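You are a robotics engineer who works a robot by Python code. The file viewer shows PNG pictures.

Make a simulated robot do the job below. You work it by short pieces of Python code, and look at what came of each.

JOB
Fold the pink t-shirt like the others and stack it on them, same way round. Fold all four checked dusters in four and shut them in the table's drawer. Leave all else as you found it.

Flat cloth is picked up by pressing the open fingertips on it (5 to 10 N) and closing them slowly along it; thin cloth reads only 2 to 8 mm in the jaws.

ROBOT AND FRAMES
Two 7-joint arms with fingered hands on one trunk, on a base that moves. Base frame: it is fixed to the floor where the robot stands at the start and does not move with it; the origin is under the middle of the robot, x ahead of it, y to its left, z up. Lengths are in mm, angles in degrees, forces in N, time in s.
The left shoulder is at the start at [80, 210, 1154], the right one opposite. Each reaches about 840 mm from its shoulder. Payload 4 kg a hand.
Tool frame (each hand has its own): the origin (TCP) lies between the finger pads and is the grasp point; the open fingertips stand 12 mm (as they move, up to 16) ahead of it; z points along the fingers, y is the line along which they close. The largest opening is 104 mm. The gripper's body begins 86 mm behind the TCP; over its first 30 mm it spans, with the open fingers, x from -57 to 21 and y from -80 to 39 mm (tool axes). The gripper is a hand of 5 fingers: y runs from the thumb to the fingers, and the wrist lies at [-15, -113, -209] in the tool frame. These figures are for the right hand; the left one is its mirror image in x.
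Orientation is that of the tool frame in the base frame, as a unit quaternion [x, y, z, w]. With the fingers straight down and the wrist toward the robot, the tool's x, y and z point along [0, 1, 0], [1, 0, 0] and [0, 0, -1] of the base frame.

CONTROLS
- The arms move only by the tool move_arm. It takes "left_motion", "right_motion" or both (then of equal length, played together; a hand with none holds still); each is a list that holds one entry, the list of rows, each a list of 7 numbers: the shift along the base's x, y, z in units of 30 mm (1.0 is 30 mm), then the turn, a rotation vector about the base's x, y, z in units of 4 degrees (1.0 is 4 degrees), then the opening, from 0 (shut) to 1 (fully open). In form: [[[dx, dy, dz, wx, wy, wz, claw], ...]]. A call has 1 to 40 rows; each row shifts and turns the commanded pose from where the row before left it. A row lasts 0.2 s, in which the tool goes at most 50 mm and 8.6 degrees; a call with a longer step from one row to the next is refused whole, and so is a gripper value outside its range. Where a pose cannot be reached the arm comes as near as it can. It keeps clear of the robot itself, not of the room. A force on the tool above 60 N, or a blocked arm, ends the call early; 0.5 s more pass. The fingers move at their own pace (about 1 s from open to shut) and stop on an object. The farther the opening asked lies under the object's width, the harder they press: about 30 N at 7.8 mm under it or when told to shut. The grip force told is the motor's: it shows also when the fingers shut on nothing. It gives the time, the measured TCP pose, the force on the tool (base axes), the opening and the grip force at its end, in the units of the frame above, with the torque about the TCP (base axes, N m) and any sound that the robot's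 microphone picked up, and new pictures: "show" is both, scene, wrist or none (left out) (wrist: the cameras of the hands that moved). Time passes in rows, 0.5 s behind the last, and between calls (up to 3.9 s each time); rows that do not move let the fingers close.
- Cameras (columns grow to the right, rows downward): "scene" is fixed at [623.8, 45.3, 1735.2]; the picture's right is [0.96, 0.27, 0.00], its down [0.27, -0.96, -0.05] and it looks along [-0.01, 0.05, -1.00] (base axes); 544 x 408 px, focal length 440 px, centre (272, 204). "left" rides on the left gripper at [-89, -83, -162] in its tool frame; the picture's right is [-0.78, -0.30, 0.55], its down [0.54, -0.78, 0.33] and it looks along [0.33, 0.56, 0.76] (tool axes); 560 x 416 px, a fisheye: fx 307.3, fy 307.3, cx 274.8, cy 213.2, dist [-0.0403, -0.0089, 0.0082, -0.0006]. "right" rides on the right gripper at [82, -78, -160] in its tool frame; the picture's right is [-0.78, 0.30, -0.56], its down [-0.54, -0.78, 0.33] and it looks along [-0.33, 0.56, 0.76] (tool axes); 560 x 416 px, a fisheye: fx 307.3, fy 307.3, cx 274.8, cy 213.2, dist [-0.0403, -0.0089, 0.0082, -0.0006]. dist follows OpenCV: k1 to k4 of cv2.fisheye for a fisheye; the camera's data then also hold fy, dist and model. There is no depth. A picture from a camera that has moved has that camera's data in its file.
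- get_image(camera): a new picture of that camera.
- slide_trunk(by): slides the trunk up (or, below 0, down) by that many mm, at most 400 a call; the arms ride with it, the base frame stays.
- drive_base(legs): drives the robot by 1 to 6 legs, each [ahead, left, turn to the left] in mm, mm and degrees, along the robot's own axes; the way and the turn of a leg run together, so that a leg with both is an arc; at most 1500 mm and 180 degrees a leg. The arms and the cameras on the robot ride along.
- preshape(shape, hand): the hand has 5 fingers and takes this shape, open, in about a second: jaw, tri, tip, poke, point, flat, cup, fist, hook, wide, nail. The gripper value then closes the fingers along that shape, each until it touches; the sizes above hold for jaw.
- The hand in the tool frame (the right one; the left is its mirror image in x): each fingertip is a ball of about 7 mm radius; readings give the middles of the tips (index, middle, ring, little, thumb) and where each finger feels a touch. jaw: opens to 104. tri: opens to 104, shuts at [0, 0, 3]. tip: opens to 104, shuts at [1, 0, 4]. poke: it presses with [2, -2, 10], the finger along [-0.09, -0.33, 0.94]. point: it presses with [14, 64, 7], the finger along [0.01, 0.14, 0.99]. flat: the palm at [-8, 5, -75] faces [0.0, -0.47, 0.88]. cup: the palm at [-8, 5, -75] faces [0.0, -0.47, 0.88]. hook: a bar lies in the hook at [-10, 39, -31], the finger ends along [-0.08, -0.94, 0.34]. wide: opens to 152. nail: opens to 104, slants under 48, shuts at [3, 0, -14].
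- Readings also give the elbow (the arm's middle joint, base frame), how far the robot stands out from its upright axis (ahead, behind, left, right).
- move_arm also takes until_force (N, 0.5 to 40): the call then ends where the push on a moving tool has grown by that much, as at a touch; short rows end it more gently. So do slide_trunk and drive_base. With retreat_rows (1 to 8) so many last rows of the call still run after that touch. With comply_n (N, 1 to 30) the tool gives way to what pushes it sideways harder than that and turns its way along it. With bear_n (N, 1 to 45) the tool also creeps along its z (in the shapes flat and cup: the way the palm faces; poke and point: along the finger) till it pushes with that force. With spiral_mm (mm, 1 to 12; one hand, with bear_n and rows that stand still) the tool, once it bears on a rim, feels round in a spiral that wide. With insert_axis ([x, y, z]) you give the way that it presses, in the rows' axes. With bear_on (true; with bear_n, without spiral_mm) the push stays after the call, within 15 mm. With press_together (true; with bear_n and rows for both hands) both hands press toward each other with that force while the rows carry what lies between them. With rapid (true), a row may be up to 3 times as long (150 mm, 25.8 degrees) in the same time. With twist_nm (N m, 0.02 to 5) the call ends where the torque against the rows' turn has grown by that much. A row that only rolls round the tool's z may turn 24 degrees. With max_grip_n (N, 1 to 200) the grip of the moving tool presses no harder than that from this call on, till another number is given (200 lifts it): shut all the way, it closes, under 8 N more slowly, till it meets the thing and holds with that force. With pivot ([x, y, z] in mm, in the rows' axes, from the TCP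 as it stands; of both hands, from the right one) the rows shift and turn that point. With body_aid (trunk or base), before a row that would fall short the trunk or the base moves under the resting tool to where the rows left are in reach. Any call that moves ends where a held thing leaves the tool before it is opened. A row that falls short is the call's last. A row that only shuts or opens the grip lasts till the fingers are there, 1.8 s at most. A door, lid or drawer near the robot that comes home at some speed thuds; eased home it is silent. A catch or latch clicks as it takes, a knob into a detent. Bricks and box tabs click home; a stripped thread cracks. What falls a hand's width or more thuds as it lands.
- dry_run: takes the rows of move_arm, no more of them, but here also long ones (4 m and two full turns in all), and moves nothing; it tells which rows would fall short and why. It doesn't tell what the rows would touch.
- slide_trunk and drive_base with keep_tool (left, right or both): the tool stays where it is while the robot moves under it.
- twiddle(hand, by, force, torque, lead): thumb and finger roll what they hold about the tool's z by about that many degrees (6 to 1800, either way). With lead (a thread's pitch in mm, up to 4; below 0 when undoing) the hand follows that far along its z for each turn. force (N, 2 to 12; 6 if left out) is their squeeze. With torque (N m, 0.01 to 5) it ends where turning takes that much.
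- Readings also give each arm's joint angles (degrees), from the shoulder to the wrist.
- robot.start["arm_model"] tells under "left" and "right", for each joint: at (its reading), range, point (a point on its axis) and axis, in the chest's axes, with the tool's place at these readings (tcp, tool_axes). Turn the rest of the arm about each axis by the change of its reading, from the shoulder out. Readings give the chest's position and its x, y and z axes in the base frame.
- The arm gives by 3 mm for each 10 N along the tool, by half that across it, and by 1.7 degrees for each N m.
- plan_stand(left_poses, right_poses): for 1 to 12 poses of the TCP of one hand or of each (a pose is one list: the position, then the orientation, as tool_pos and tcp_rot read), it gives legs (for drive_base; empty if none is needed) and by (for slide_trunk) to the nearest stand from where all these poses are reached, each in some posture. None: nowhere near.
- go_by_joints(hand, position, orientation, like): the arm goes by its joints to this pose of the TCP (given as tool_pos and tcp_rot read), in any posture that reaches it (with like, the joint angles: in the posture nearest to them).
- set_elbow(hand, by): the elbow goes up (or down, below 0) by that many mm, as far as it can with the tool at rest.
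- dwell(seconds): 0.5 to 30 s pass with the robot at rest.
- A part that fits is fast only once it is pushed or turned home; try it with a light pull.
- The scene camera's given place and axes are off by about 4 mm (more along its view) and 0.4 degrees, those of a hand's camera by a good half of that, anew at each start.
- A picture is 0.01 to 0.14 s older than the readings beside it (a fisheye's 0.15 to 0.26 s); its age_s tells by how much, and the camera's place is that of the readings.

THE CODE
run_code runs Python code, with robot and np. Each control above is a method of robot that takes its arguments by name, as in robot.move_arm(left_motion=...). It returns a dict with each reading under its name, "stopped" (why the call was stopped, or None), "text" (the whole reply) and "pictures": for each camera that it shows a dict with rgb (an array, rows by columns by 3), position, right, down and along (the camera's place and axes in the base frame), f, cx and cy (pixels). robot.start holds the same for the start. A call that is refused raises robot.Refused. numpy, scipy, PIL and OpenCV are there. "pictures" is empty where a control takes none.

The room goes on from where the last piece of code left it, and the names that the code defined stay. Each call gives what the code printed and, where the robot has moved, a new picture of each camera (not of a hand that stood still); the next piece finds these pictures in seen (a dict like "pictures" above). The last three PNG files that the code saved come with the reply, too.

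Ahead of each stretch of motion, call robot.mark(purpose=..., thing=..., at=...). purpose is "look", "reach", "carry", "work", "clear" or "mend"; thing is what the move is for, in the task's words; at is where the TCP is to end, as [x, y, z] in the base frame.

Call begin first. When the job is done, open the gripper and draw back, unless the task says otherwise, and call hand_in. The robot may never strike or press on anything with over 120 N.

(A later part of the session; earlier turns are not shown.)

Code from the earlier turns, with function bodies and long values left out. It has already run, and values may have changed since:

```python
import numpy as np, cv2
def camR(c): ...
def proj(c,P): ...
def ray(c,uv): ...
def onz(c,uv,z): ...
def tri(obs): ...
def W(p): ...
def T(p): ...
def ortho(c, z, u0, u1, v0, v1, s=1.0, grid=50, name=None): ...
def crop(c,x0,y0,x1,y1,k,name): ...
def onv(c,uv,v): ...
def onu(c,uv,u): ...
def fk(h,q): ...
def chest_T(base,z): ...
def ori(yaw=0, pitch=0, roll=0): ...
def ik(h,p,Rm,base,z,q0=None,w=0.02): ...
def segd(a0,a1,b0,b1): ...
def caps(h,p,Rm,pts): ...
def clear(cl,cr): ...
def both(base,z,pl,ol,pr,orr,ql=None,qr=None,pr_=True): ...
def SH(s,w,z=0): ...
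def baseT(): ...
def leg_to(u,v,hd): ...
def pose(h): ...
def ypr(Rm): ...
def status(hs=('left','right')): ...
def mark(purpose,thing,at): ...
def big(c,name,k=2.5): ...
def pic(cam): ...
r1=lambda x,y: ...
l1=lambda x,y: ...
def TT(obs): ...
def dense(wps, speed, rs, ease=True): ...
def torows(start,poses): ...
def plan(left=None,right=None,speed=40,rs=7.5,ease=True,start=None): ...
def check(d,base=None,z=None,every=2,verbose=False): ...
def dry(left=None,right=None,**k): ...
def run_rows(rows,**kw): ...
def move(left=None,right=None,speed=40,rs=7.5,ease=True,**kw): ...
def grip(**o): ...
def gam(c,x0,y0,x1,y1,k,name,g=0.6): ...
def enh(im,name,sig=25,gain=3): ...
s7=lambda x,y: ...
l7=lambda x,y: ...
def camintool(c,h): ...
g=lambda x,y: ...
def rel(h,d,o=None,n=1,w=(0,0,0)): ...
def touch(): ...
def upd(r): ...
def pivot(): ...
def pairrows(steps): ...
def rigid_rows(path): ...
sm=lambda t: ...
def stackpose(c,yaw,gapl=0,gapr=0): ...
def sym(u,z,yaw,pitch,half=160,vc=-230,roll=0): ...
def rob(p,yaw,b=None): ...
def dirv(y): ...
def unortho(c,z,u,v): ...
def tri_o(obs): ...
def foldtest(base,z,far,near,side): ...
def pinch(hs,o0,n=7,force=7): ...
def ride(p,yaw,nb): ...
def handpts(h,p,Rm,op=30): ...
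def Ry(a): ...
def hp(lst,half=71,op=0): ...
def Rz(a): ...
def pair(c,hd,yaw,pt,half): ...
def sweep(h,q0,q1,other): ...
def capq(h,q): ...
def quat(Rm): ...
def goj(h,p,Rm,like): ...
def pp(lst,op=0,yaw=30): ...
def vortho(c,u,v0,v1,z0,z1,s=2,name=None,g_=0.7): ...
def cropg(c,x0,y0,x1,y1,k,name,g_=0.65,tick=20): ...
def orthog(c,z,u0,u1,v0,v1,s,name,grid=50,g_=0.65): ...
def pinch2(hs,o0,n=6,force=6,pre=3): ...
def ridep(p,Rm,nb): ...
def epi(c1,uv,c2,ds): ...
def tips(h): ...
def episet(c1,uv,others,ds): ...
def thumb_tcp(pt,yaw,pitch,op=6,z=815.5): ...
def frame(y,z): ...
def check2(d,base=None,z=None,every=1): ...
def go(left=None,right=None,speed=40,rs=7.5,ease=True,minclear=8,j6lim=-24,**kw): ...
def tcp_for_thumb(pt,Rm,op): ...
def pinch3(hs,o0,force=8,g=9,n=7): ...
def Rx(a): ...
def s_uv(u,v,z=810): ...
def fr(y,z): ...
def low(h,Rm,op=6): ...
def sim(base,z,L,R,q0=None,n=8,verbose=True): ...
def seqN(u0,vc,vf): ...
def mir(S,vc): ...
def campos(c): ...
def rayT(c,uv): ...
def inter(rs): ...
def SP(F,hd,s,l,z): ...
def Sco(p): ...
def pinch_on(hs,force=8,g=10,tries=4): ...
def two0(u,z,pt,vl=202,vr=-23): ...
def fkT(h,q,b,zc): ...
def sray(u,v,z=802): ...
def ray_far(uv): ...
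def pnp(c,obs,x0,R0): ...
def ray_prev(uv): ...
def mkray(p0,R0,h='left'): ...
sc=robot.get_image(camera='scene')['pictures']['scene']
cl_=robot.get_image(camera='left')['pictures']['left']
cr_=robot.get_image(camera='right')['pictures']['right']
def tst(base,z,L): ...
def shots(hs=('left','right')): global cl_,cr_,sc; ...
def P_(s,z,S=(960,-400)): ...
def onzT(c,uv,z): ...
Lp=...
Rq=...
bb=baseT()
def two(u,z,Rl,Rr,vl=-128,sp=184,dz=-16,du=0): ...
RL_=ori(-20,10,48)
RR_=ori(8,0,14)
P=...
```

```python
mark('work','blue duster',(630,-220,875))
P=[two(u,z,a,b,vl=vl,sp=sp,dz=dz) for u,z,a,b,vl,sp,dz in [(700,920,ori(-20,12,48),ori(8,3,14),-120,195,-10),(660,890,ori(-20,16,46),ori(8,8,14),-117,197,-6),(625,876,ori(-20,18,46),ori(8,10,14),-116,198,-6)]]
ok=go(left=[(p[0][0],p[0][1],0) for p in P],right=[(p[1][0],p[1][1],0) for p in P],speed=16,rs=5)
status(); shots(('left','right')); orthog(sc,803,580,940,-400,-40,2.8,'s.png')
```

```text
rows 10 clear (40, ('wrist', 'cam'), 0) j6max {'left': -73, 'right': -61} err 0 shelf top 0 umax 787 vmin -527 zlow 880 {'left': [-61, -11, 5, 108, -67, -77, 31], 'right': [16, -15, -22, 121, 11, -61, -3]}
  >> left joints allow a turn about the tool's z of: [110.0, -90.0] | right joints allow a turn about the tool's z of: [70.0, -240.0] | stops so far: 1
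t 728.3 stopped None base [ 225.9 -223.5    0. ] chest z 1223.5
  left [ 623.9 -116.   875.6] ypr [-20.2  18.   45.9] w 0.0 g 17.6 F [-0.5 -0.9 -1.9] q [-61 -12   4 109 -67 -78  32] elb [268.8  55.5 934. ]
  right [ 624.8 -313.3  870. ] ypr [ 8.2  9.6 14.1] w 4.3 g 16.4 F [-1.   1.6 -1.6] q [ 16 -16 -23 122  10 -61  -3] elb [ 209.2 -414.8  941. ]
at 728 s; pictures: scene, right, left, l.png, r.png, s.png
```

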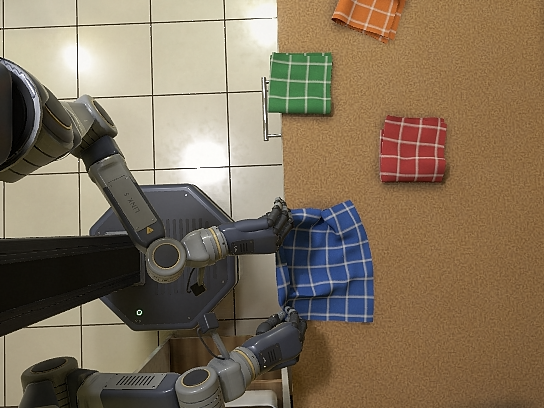

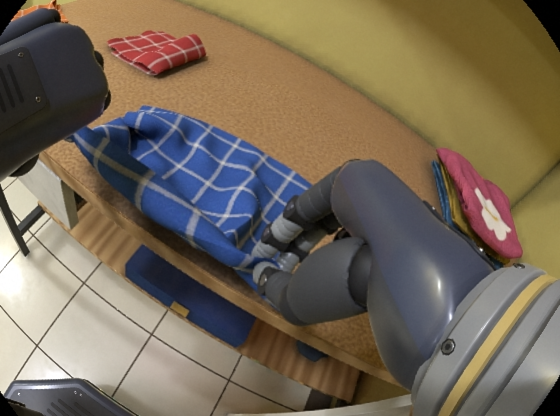

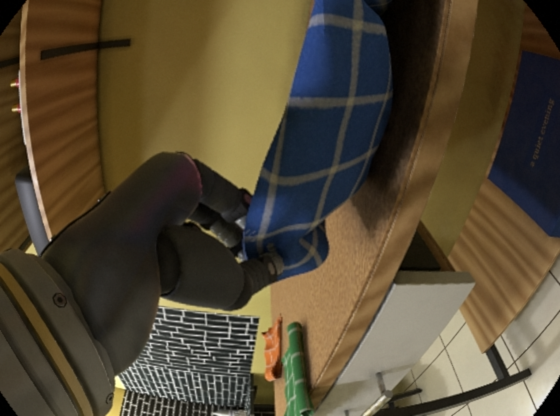

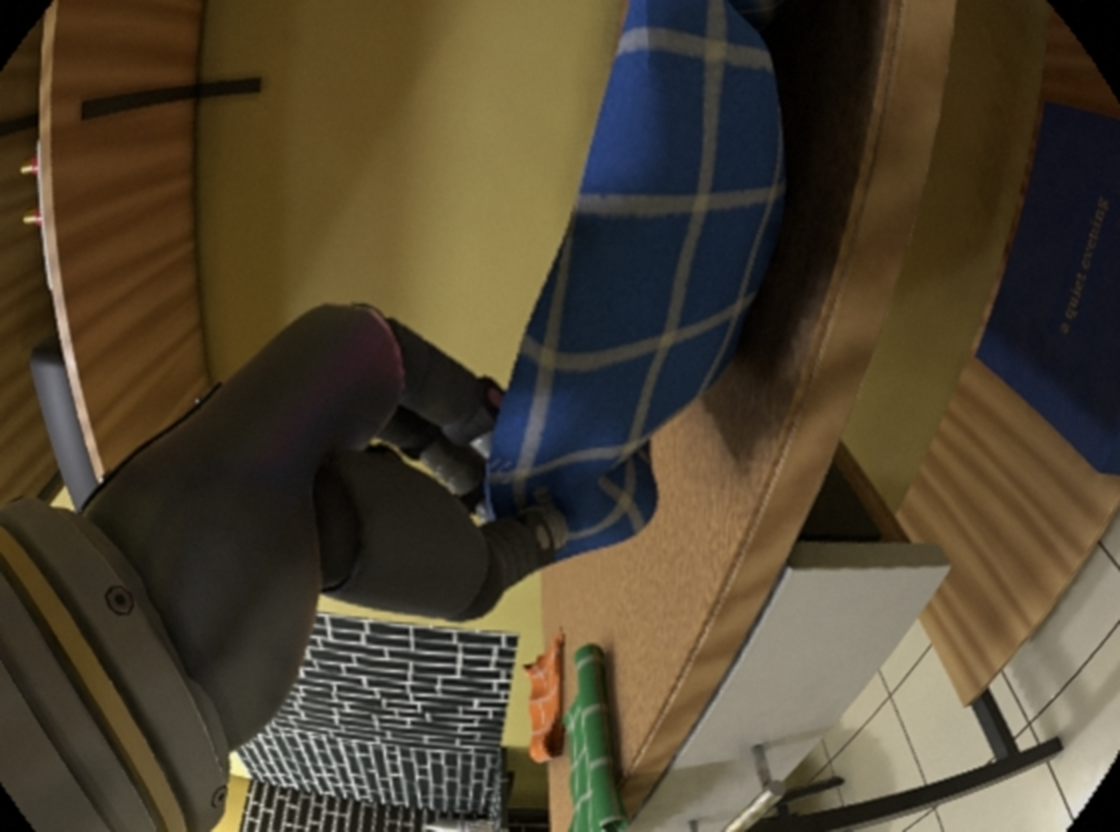

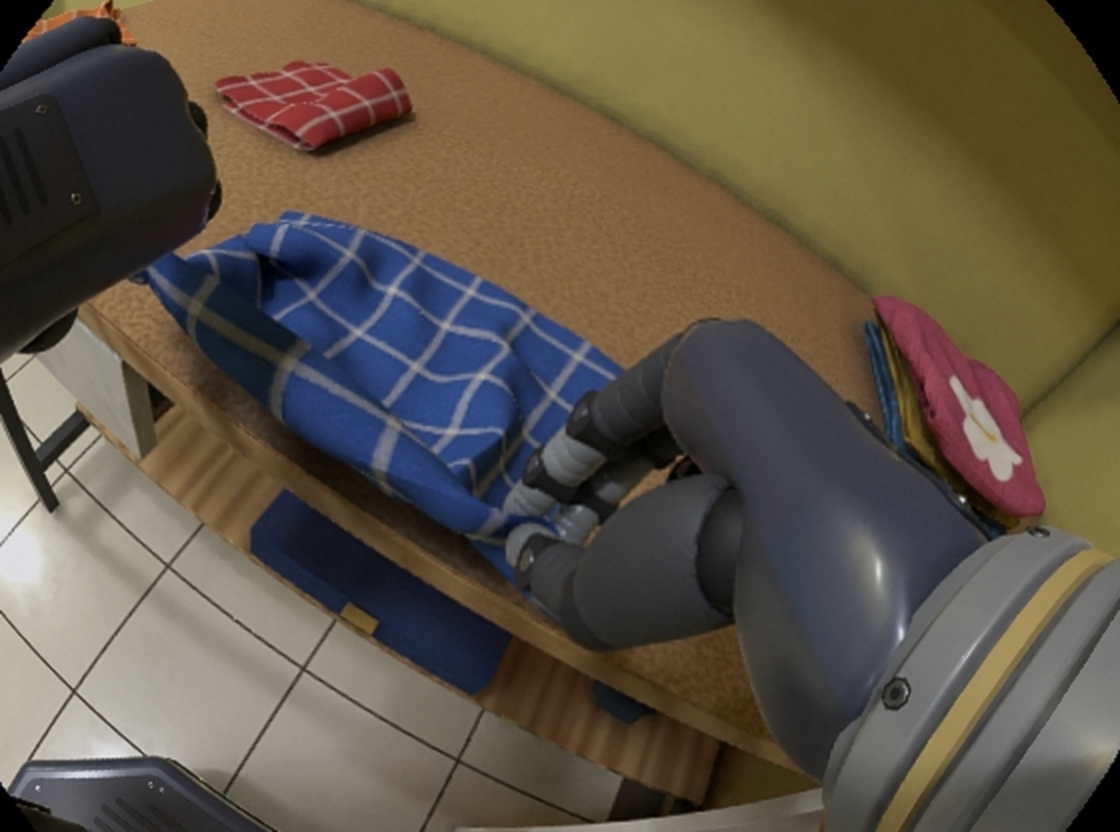

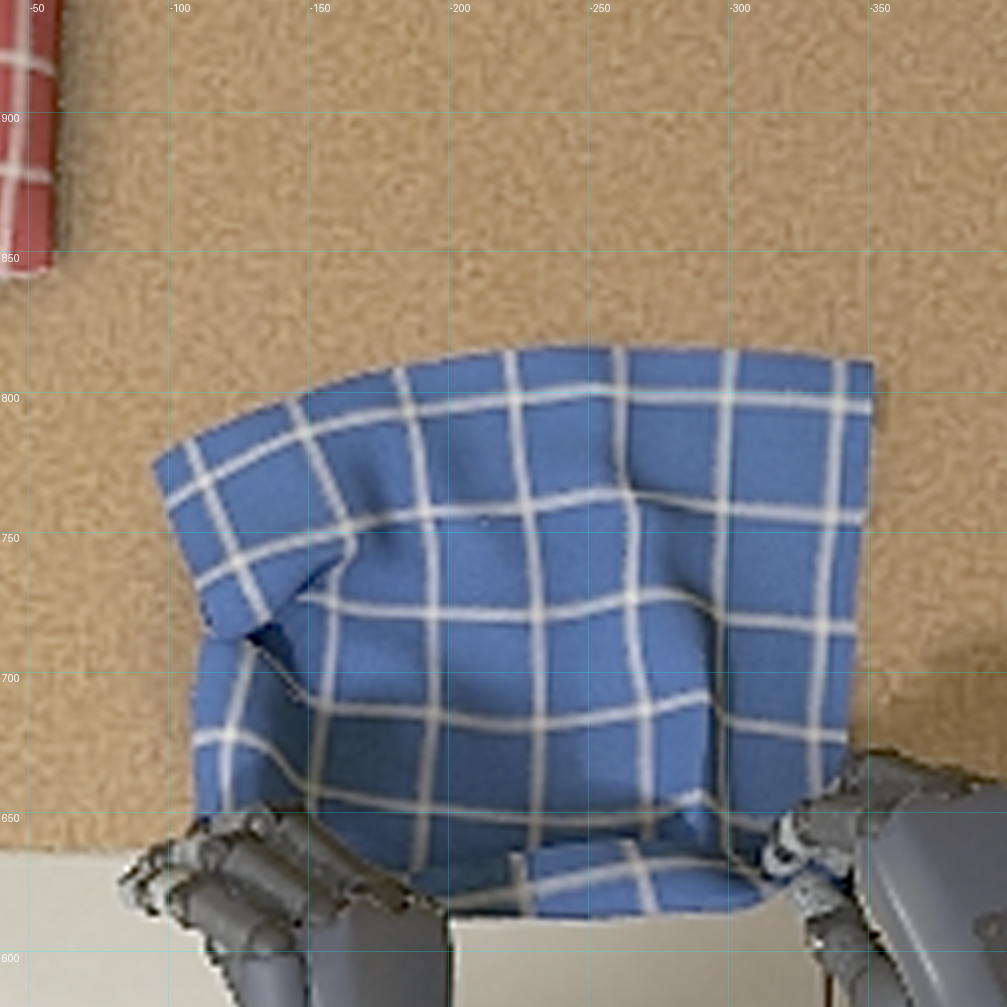

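```python
orthog(sc,808,660,800,-200,-70,7,'a.png',grid=20)
cropg(cr_,65,95,195,185,8.5,'b.png',g_=0.55,tick=10)
cropg(cl_,240,190,360,300,8,'c.png',g_=0.5,tick=10)
```

```text
at 728 s; pictures: a.png, b.png, c.png
```

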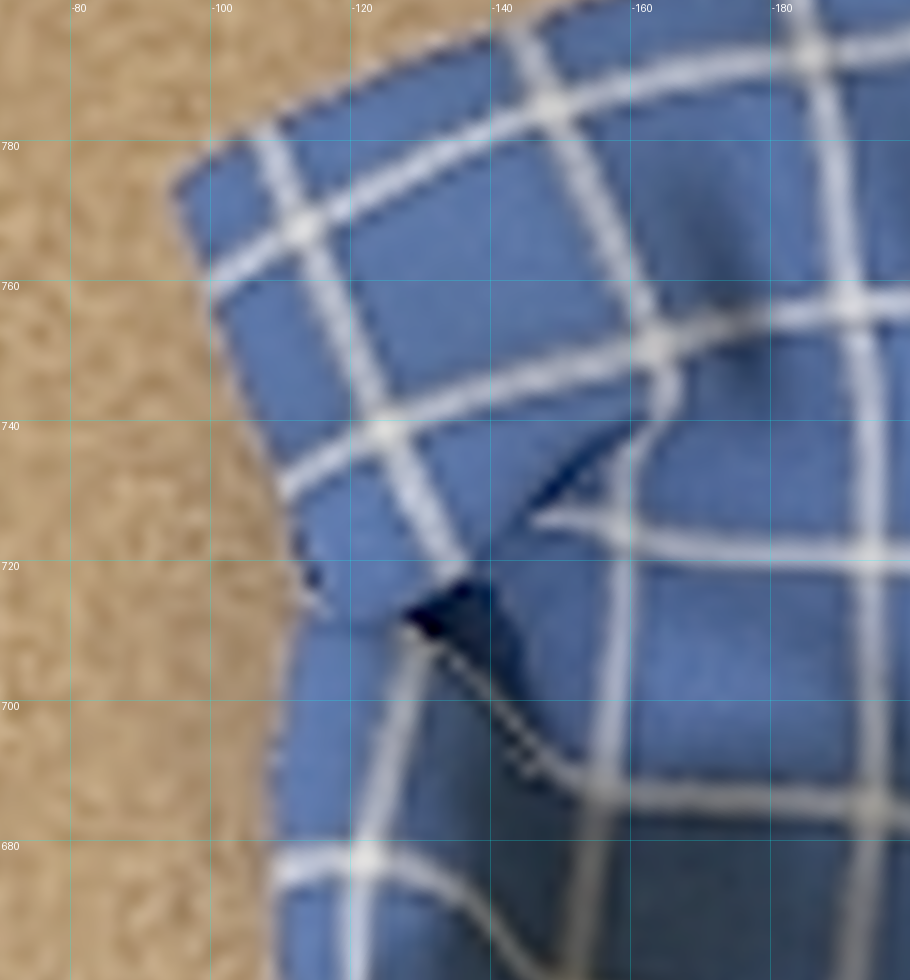

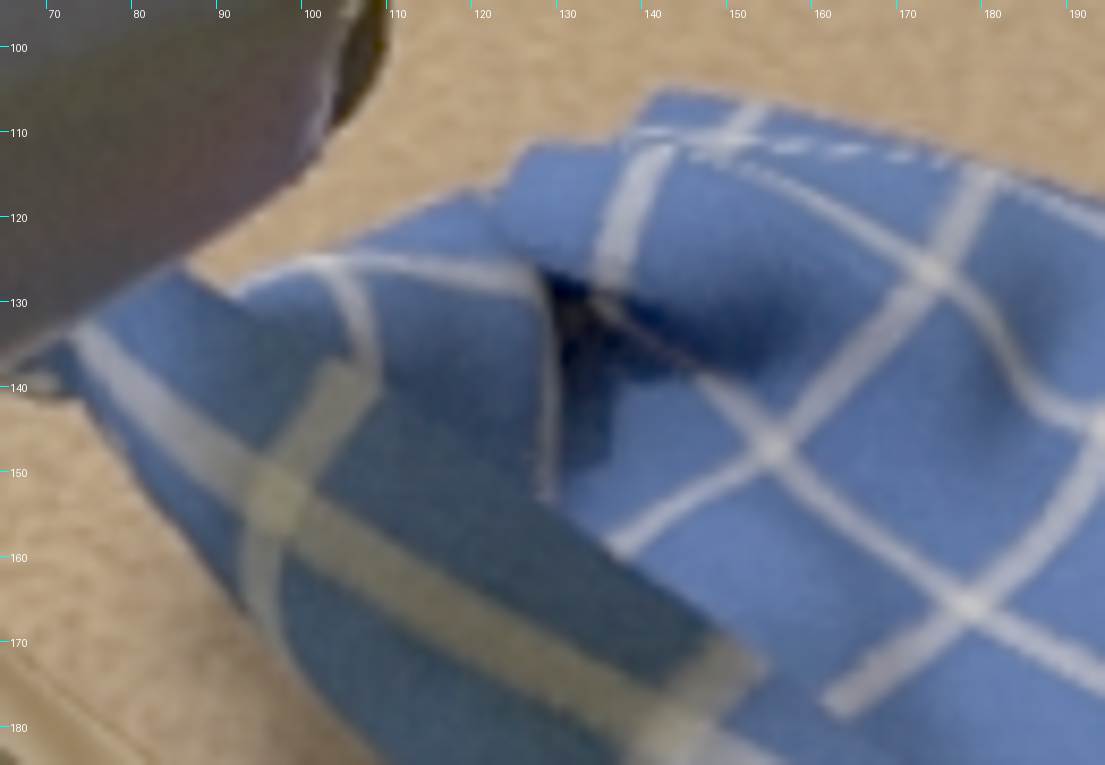

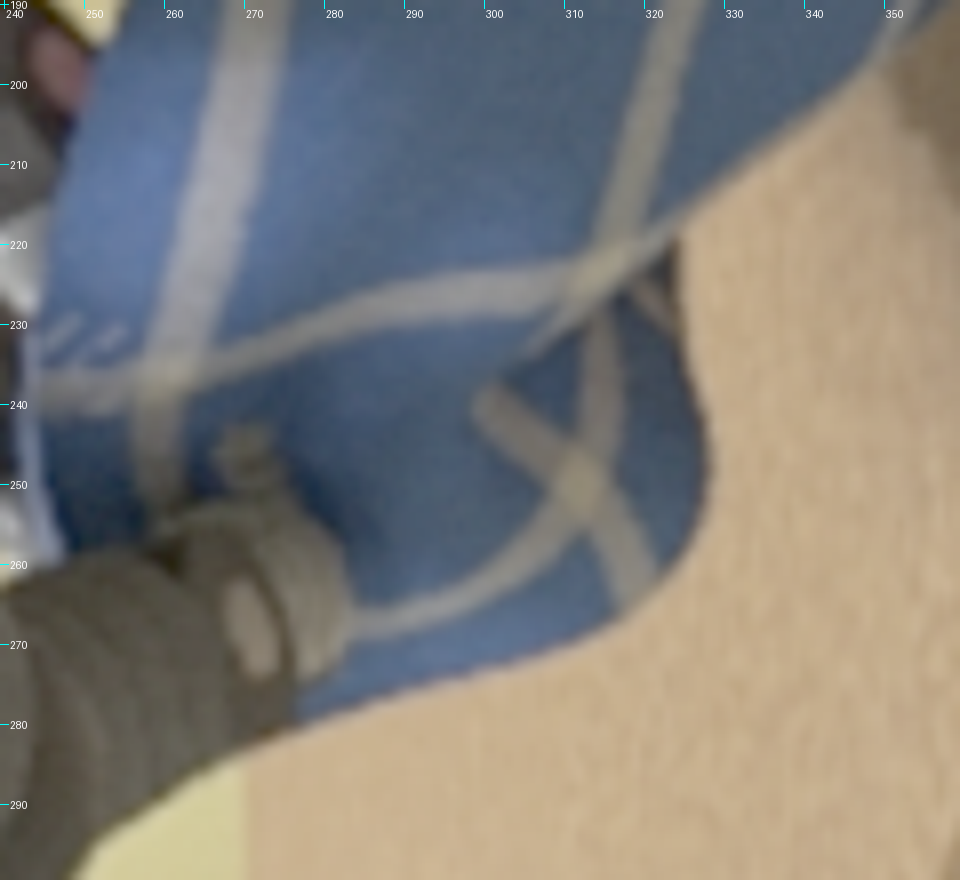

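```python
mark('mend','blue duster',(595,-313,828))
ok=go(left=[((612,-114,858),ori(-22,20,44),0),((604,-112,845),ori(-26,22,42),0)],right=[((608,-313,848),ori(8,14,12),0),((597,-313,830),ori(8,18,10),0)],speed=12,rs=5)
if ok:
    grip(right=[20,36,36]); status()
    mark('mend','blue duster',(762,-125,830))
    ok=go(right=[((588,-318,870),ori(12,14,10),36),((660,-265,905),ori(40,5,8),16),((750,-145,875),ori(70,0,2),0),((762,-125,840),ori(72,0,0),0)],speed=30,rs=7)
status(); shots(('right',)); orthog(sc,803,520,880,-400,-40,2.8,'a.png')
```

```text
rows 6 clear (54, ('fore', 'cam'), 2) j6max {'left': -67, 'right': -35} err 0 shelf top 0 umax 670 vmin -496 zlow 842 {'left': [-62, -22, 4, 109, -69, -67, 45], 'right': [12, -31, -18, 118, 11, -35, -13]}
  >> left joints allow a turn about the tool's z of: [180.0, -80.0] | right joints allow a turn about the tool's z of: [10.0, -120.0] | stops so far: 1
  >> right joints allow a turn about the tool's z of: [10.0, -120.0] | stops so far: 1
t 732.3 stopped None base [ 225.9 -223.5    0. ] chest z 1223.8
  left [ 603.5 -112.1  845.4] ypr [-25.9  22.   41.8] w 0.0 g 16.3 F [-1.4 -1.4 -1.9] q [-65 -23   5 110 -69 -69  46] elb [250.9 107.5 956. ]
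  right [ 597.3 -313.3  830.4] ypr [ 8.1 18.  10.1] w 36.1 g 0.0 F [-0.9  0.1 -0.7] q [ 13 -32 -19 119  12 -35 -15] elb [ 134.4 -402.4  981. ]
rows 14 clear (64, ('hand', 'cam'), 13) j6max {'right': -42} err 0 shelf top 0 umax 824 vmin -510 zlow 855 {'right': [-12, 44, -26, 56, 42, -68, -42]}
  >> right joints allow a turn about the tool's z of: [140.0, -50.0] | stops so far: 1
t 735.9 stopped None base [ 225.9 -223.5    0. ] chest z 1223.8
  left [ 603.8 -111.8  845.3] ypr [-25.9  22.   41.8] w 0.0 g 17.3 F [-1.  -1.7 -3. ] q [-65 -23   5 110 -69 -69  46] elb [250.2 108.7 957. ]
  right [ 762.1 -124.5  839.6] ypr [71.7  0.1 -0.2] w 0.0 g 15.5 F [-0.1  0.3 -1.5] q [-12  43 -26  58  41 -68 -41] elb [ 496.3 -407.2  991. ]
at 736 s; pictures: scene, right, left, s.png, r.png, a.png
```

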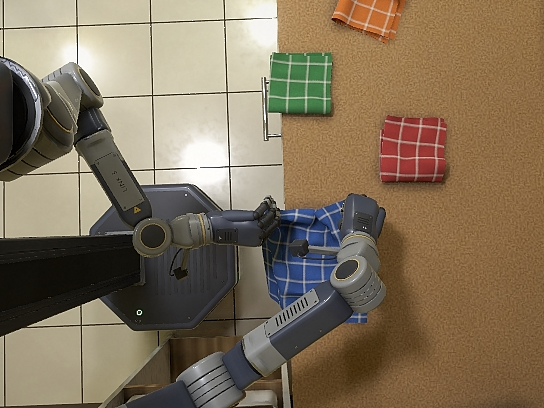

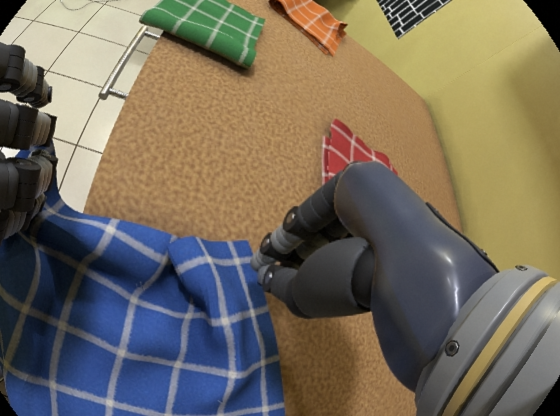

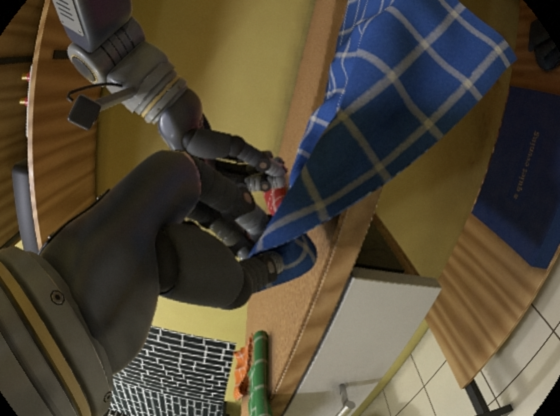

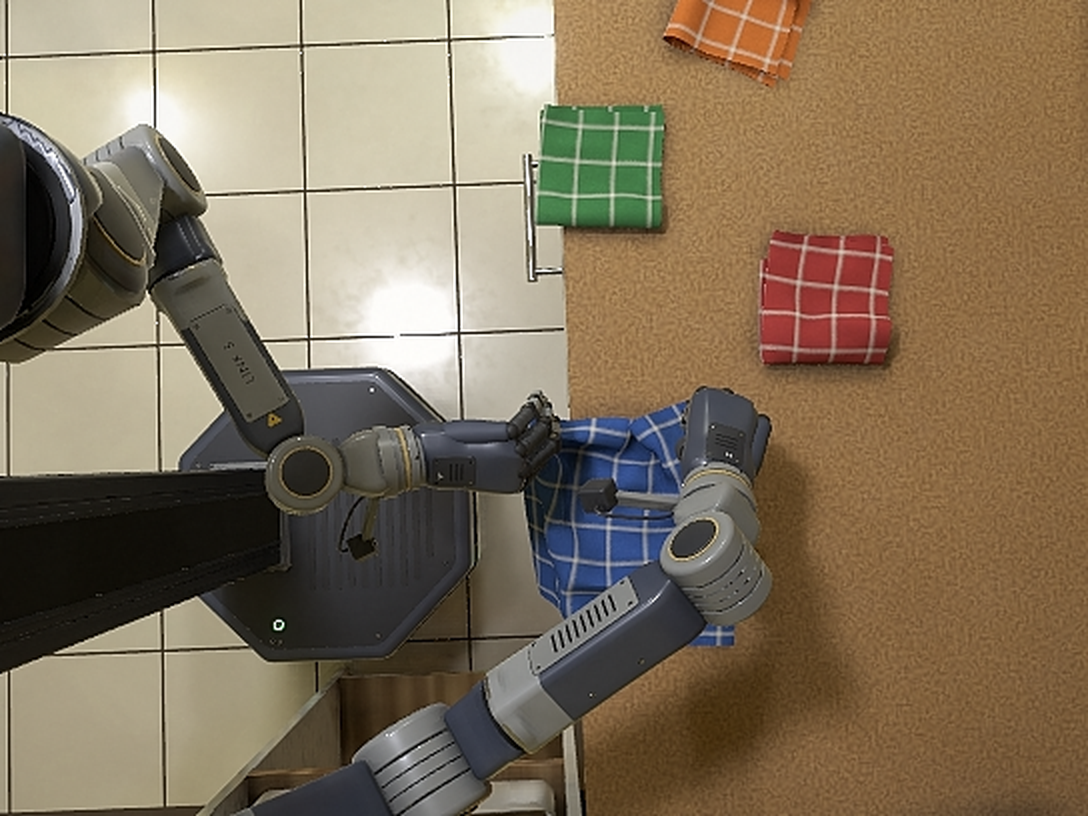

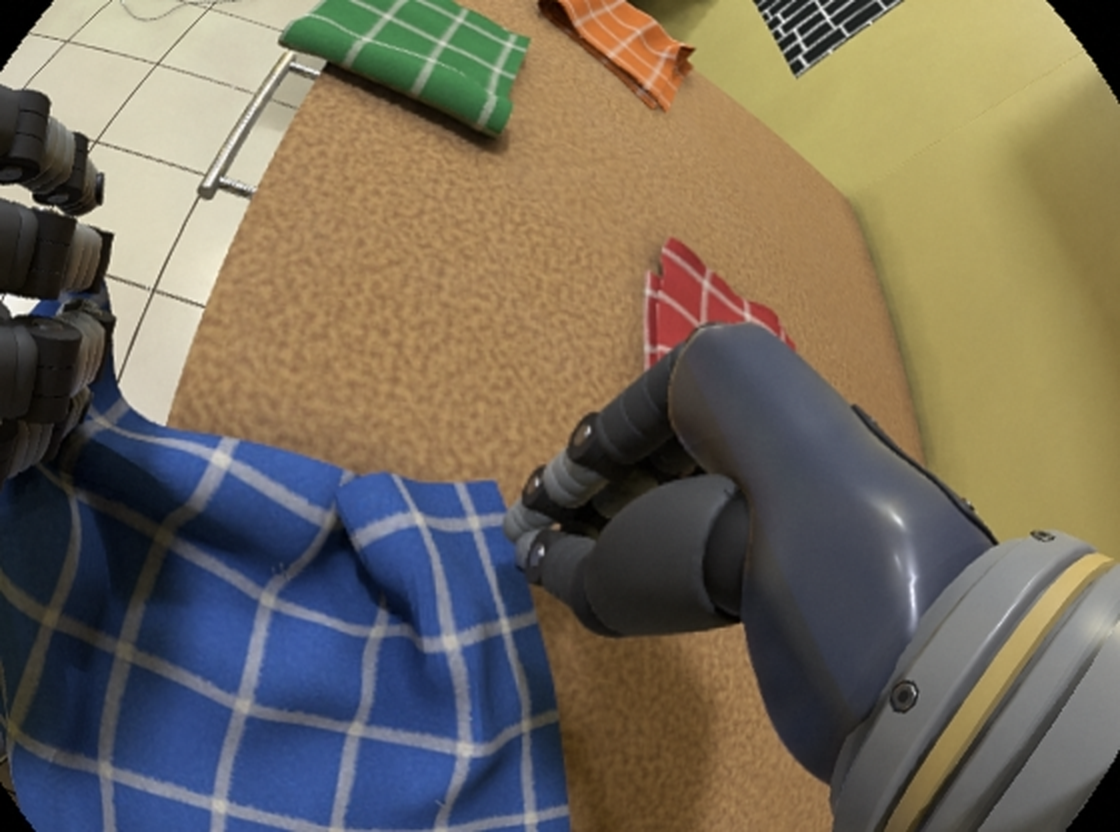

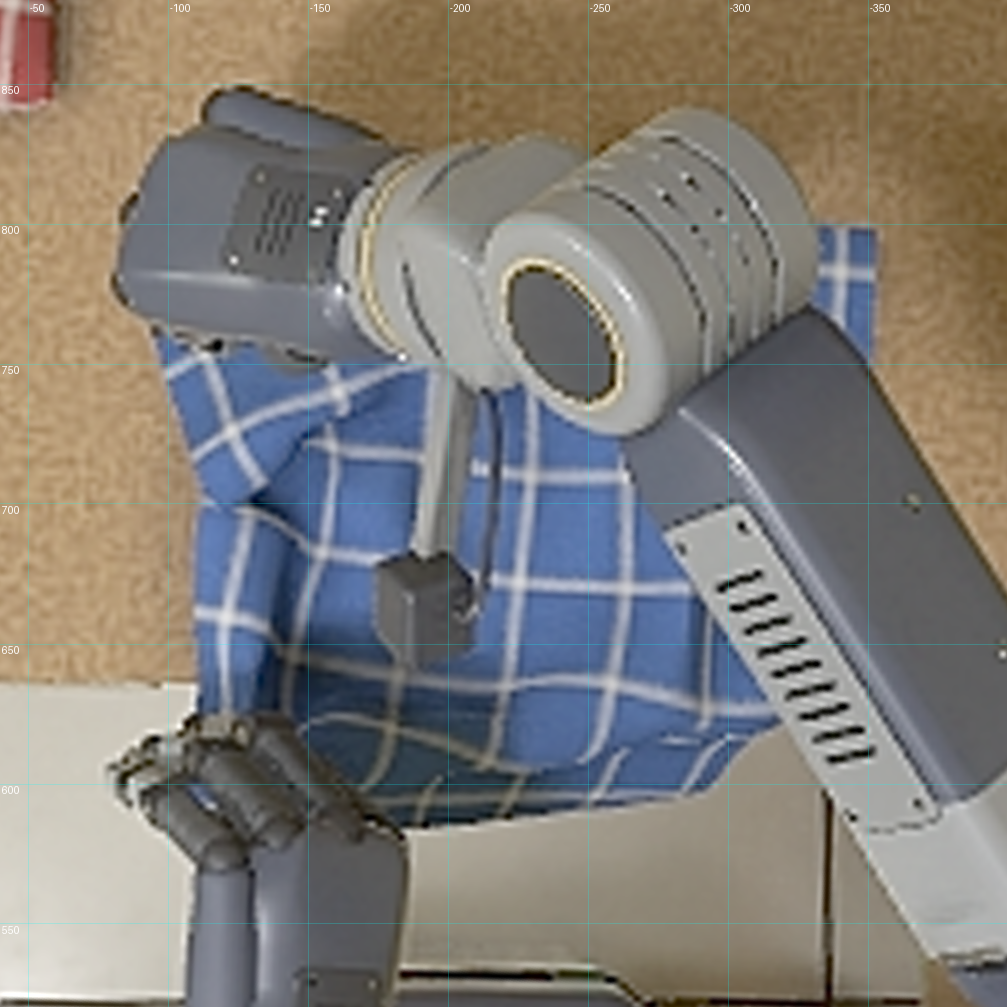

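```python
mark('mend','blue duster',(795,-118,811))
ok=go(right=[((751,-124,824),ori(72,0,0),0),((750,-124,813),ori(72,0,0),0)],speed=12)
if ok:
    rows=rel('right',(0,0,0),0,3)+rel('right',(45,5,0),0,9)
    upd(robot.move_arm(right_motion=[rows],bear_n=8,bear_on=True,max_grip_n=10)); status()
    shots(('right',)); orthog(sc,803,560,880,-380,-60,3,'a.png')
```

```text
rows 4 clear (37, ('hand', 'cam'), 3) j6max {'right': -65} err 0 shelf top 0 umax 820 vmin -496 zlow 828 {'right': [-12, 41, -27, 56, 41, -65, -43]}
  >> right joints allow a turn about the tool's z of: [140.0, -50.0] | stops so far: 1
t 740.2 stopped None base [ 225.9 -223.5    0. ] chest z 1223.9
  left [ 604.4 -111.7  845.4] ypr [-25.8  22.   41.9] w 0.0 g 17.1 F [ 3.  -1.  -2.4] q [-65 -23   5 110 -69 -69  46] elb [250.9 107.5 956. ]
  right [ 793.1 -118.1  811.8] ypr [72.4  0.3  0.5] w 0.0 g 9.6 F [-7.  -2.3  6.9] q [-15  49 -24  41  46 -62 -50] elb [ 517.6 -389.9 1013. ]
at 740 s; pictures: scene, right, s.png, r.png, a.png
```

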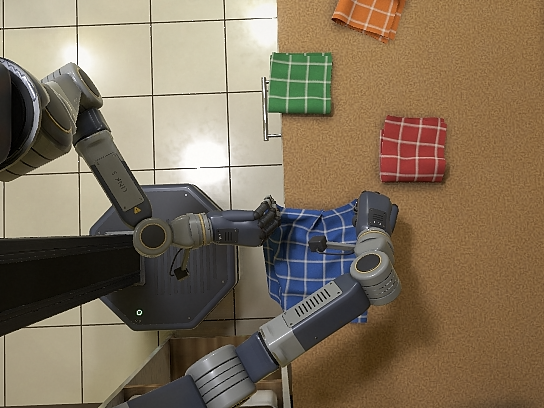

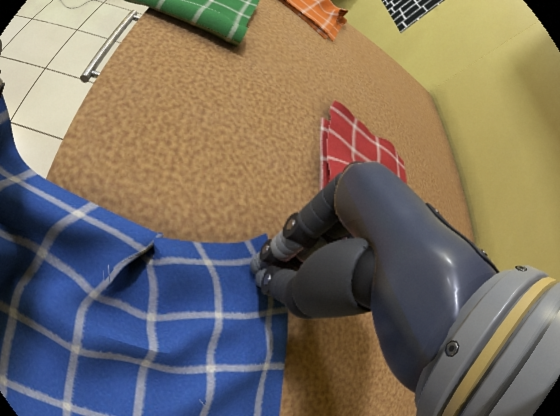

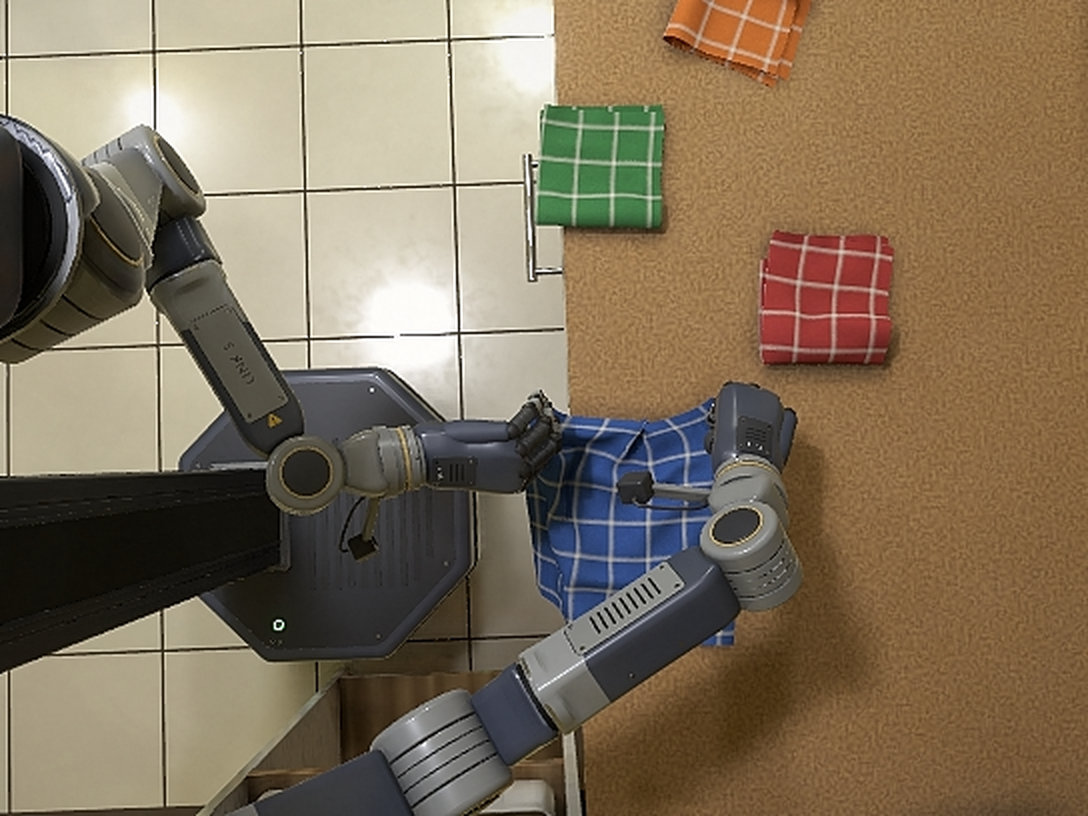

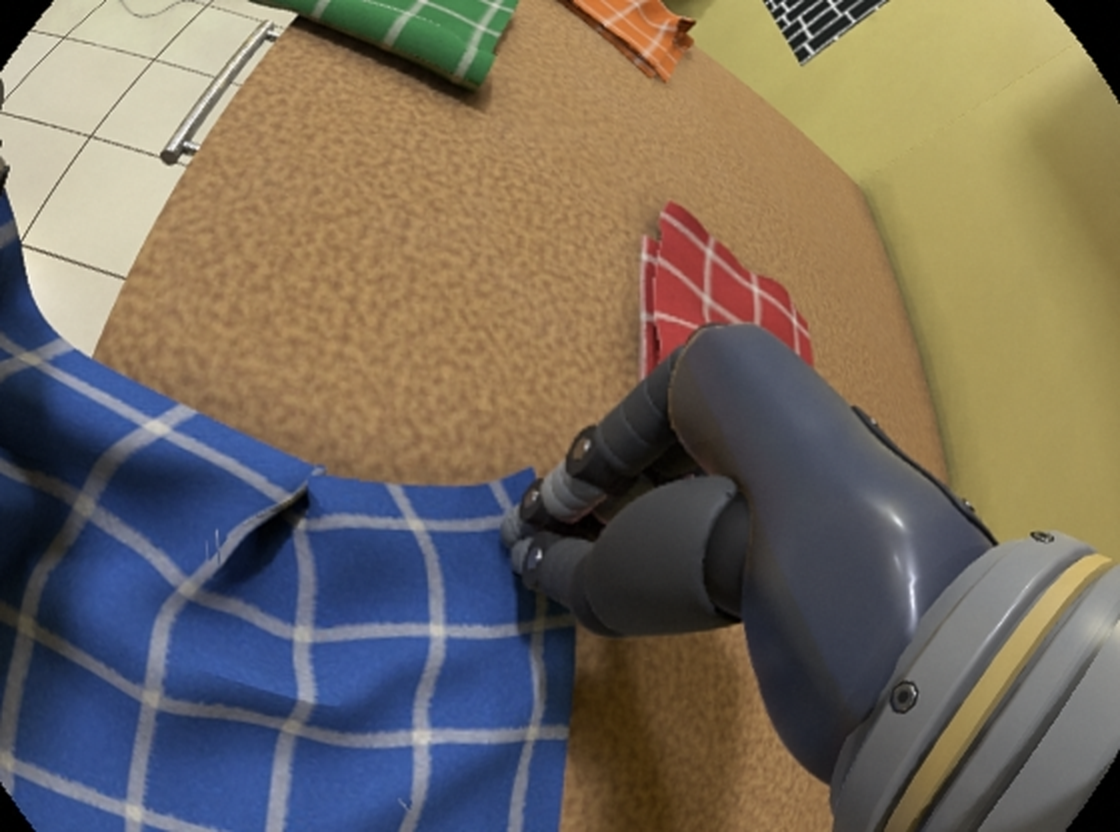

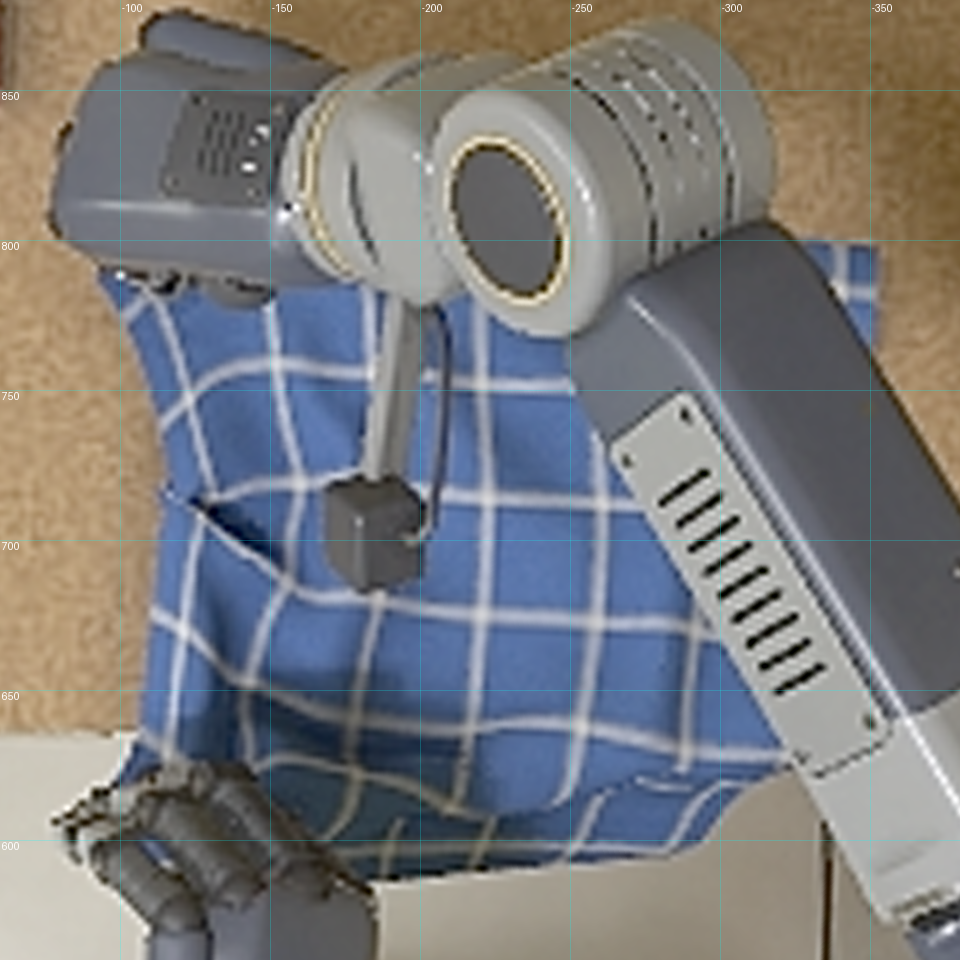

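```python
cropg(cr_,85,215,195,315,9.5,'b.png',g_=0.5,tick=10)
orthog(sc,808,670,760,-180,-90,10,'a.png',grid=20)
cropg(cl_,240,150,360,300,7,'c.png',g_=0.5,tick=10)
```

```text
at 740 s; pictures: b.png, a.png, c.png
```

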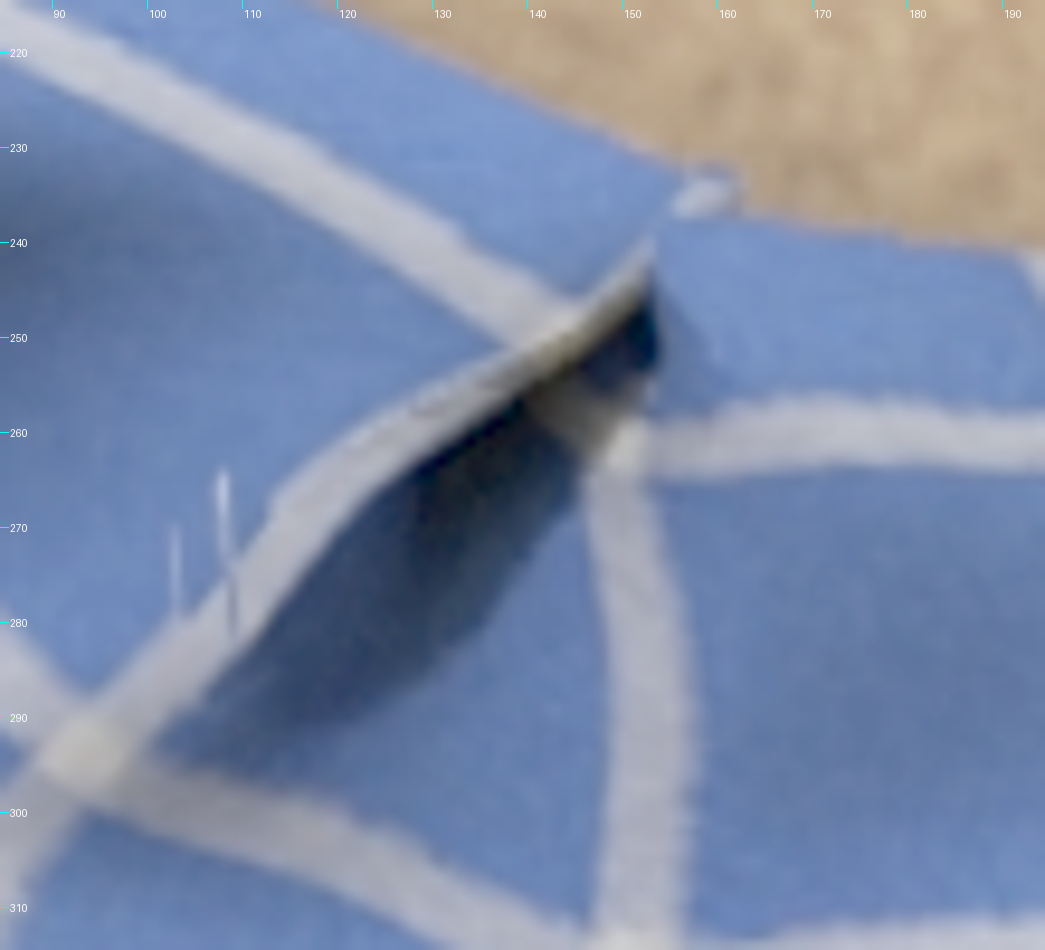

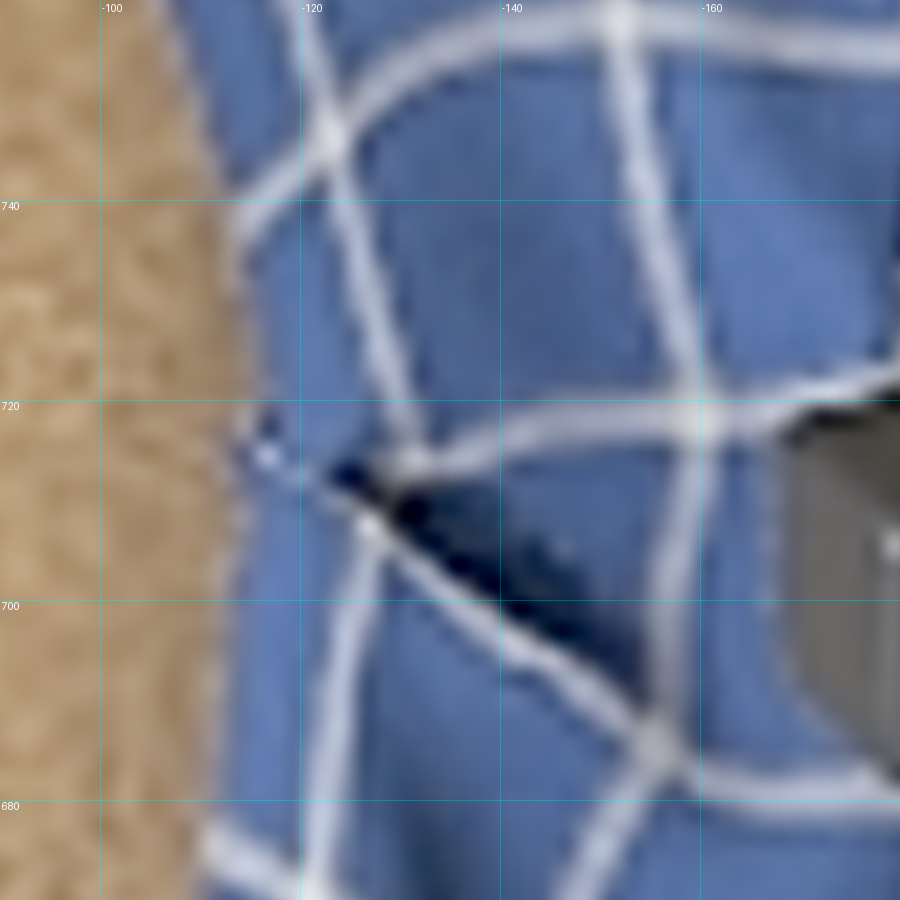

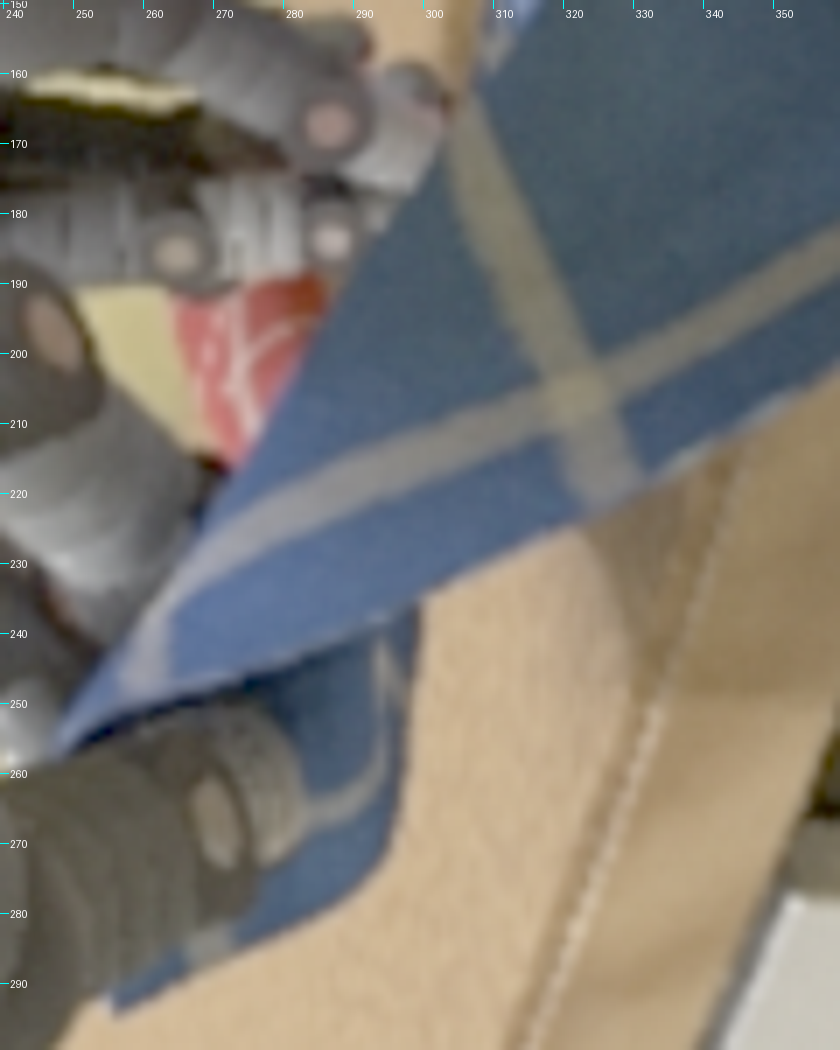

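```python
mark('mend','blue duster',(585,-112,845))
upd(robot.move_arm(right_motion=[rel('right',(0,0,0),0,5)],bear_n=20,bear_on=True,max_grip_n=25)); status(['right'])
upd(robot.move_arm(left_motion=[rel('left',(-20,0,0),0,8)],until_force=8,max_grip_n=28)); status()
shots(()); cropg(cr_,0,150,300,350,3.6,'b.png',g_=0.55,tick=20); orthog(sc,803,560,880,-380,-60,3,'a.png')
```

```text
t 741.4 stopped None base [ 225.9 -223.5    0. ] chest z 1224.0
  right [ 794.2 -116.1  811.3] ypr [72.3  1.   0.5] w 0.0 g 25.5 F [-9.5 -3.  20.4] q [-15  49 -24  40  46 -61 -50] elb [ 517.9 -388.9 1014. ]
t 743.3 stopped None base [ 225.9 -223.5    0. ] chest z 1223.9
  left [ 586.8 -111.1  845.3] ypr [-25.7  22.2  42.2] w 0.0 g 28.0 F [10.4 -0.4 -1.5] q [-66 -25   2 110 -71 -72  48] elb [249.5 116.3 960.9]
  right [ 794.2 -116.1  811.3] ypr [72.3  0.9  0.5] w 0.0 g 25.3 F [-11.8  -3.   21.8] q [-15  49 -24  40  46 -61 -50] elb [ 517.9 -388.9 1014. ]
at 743 s; pictures: scene, left, s.png, b.png, a.png
```

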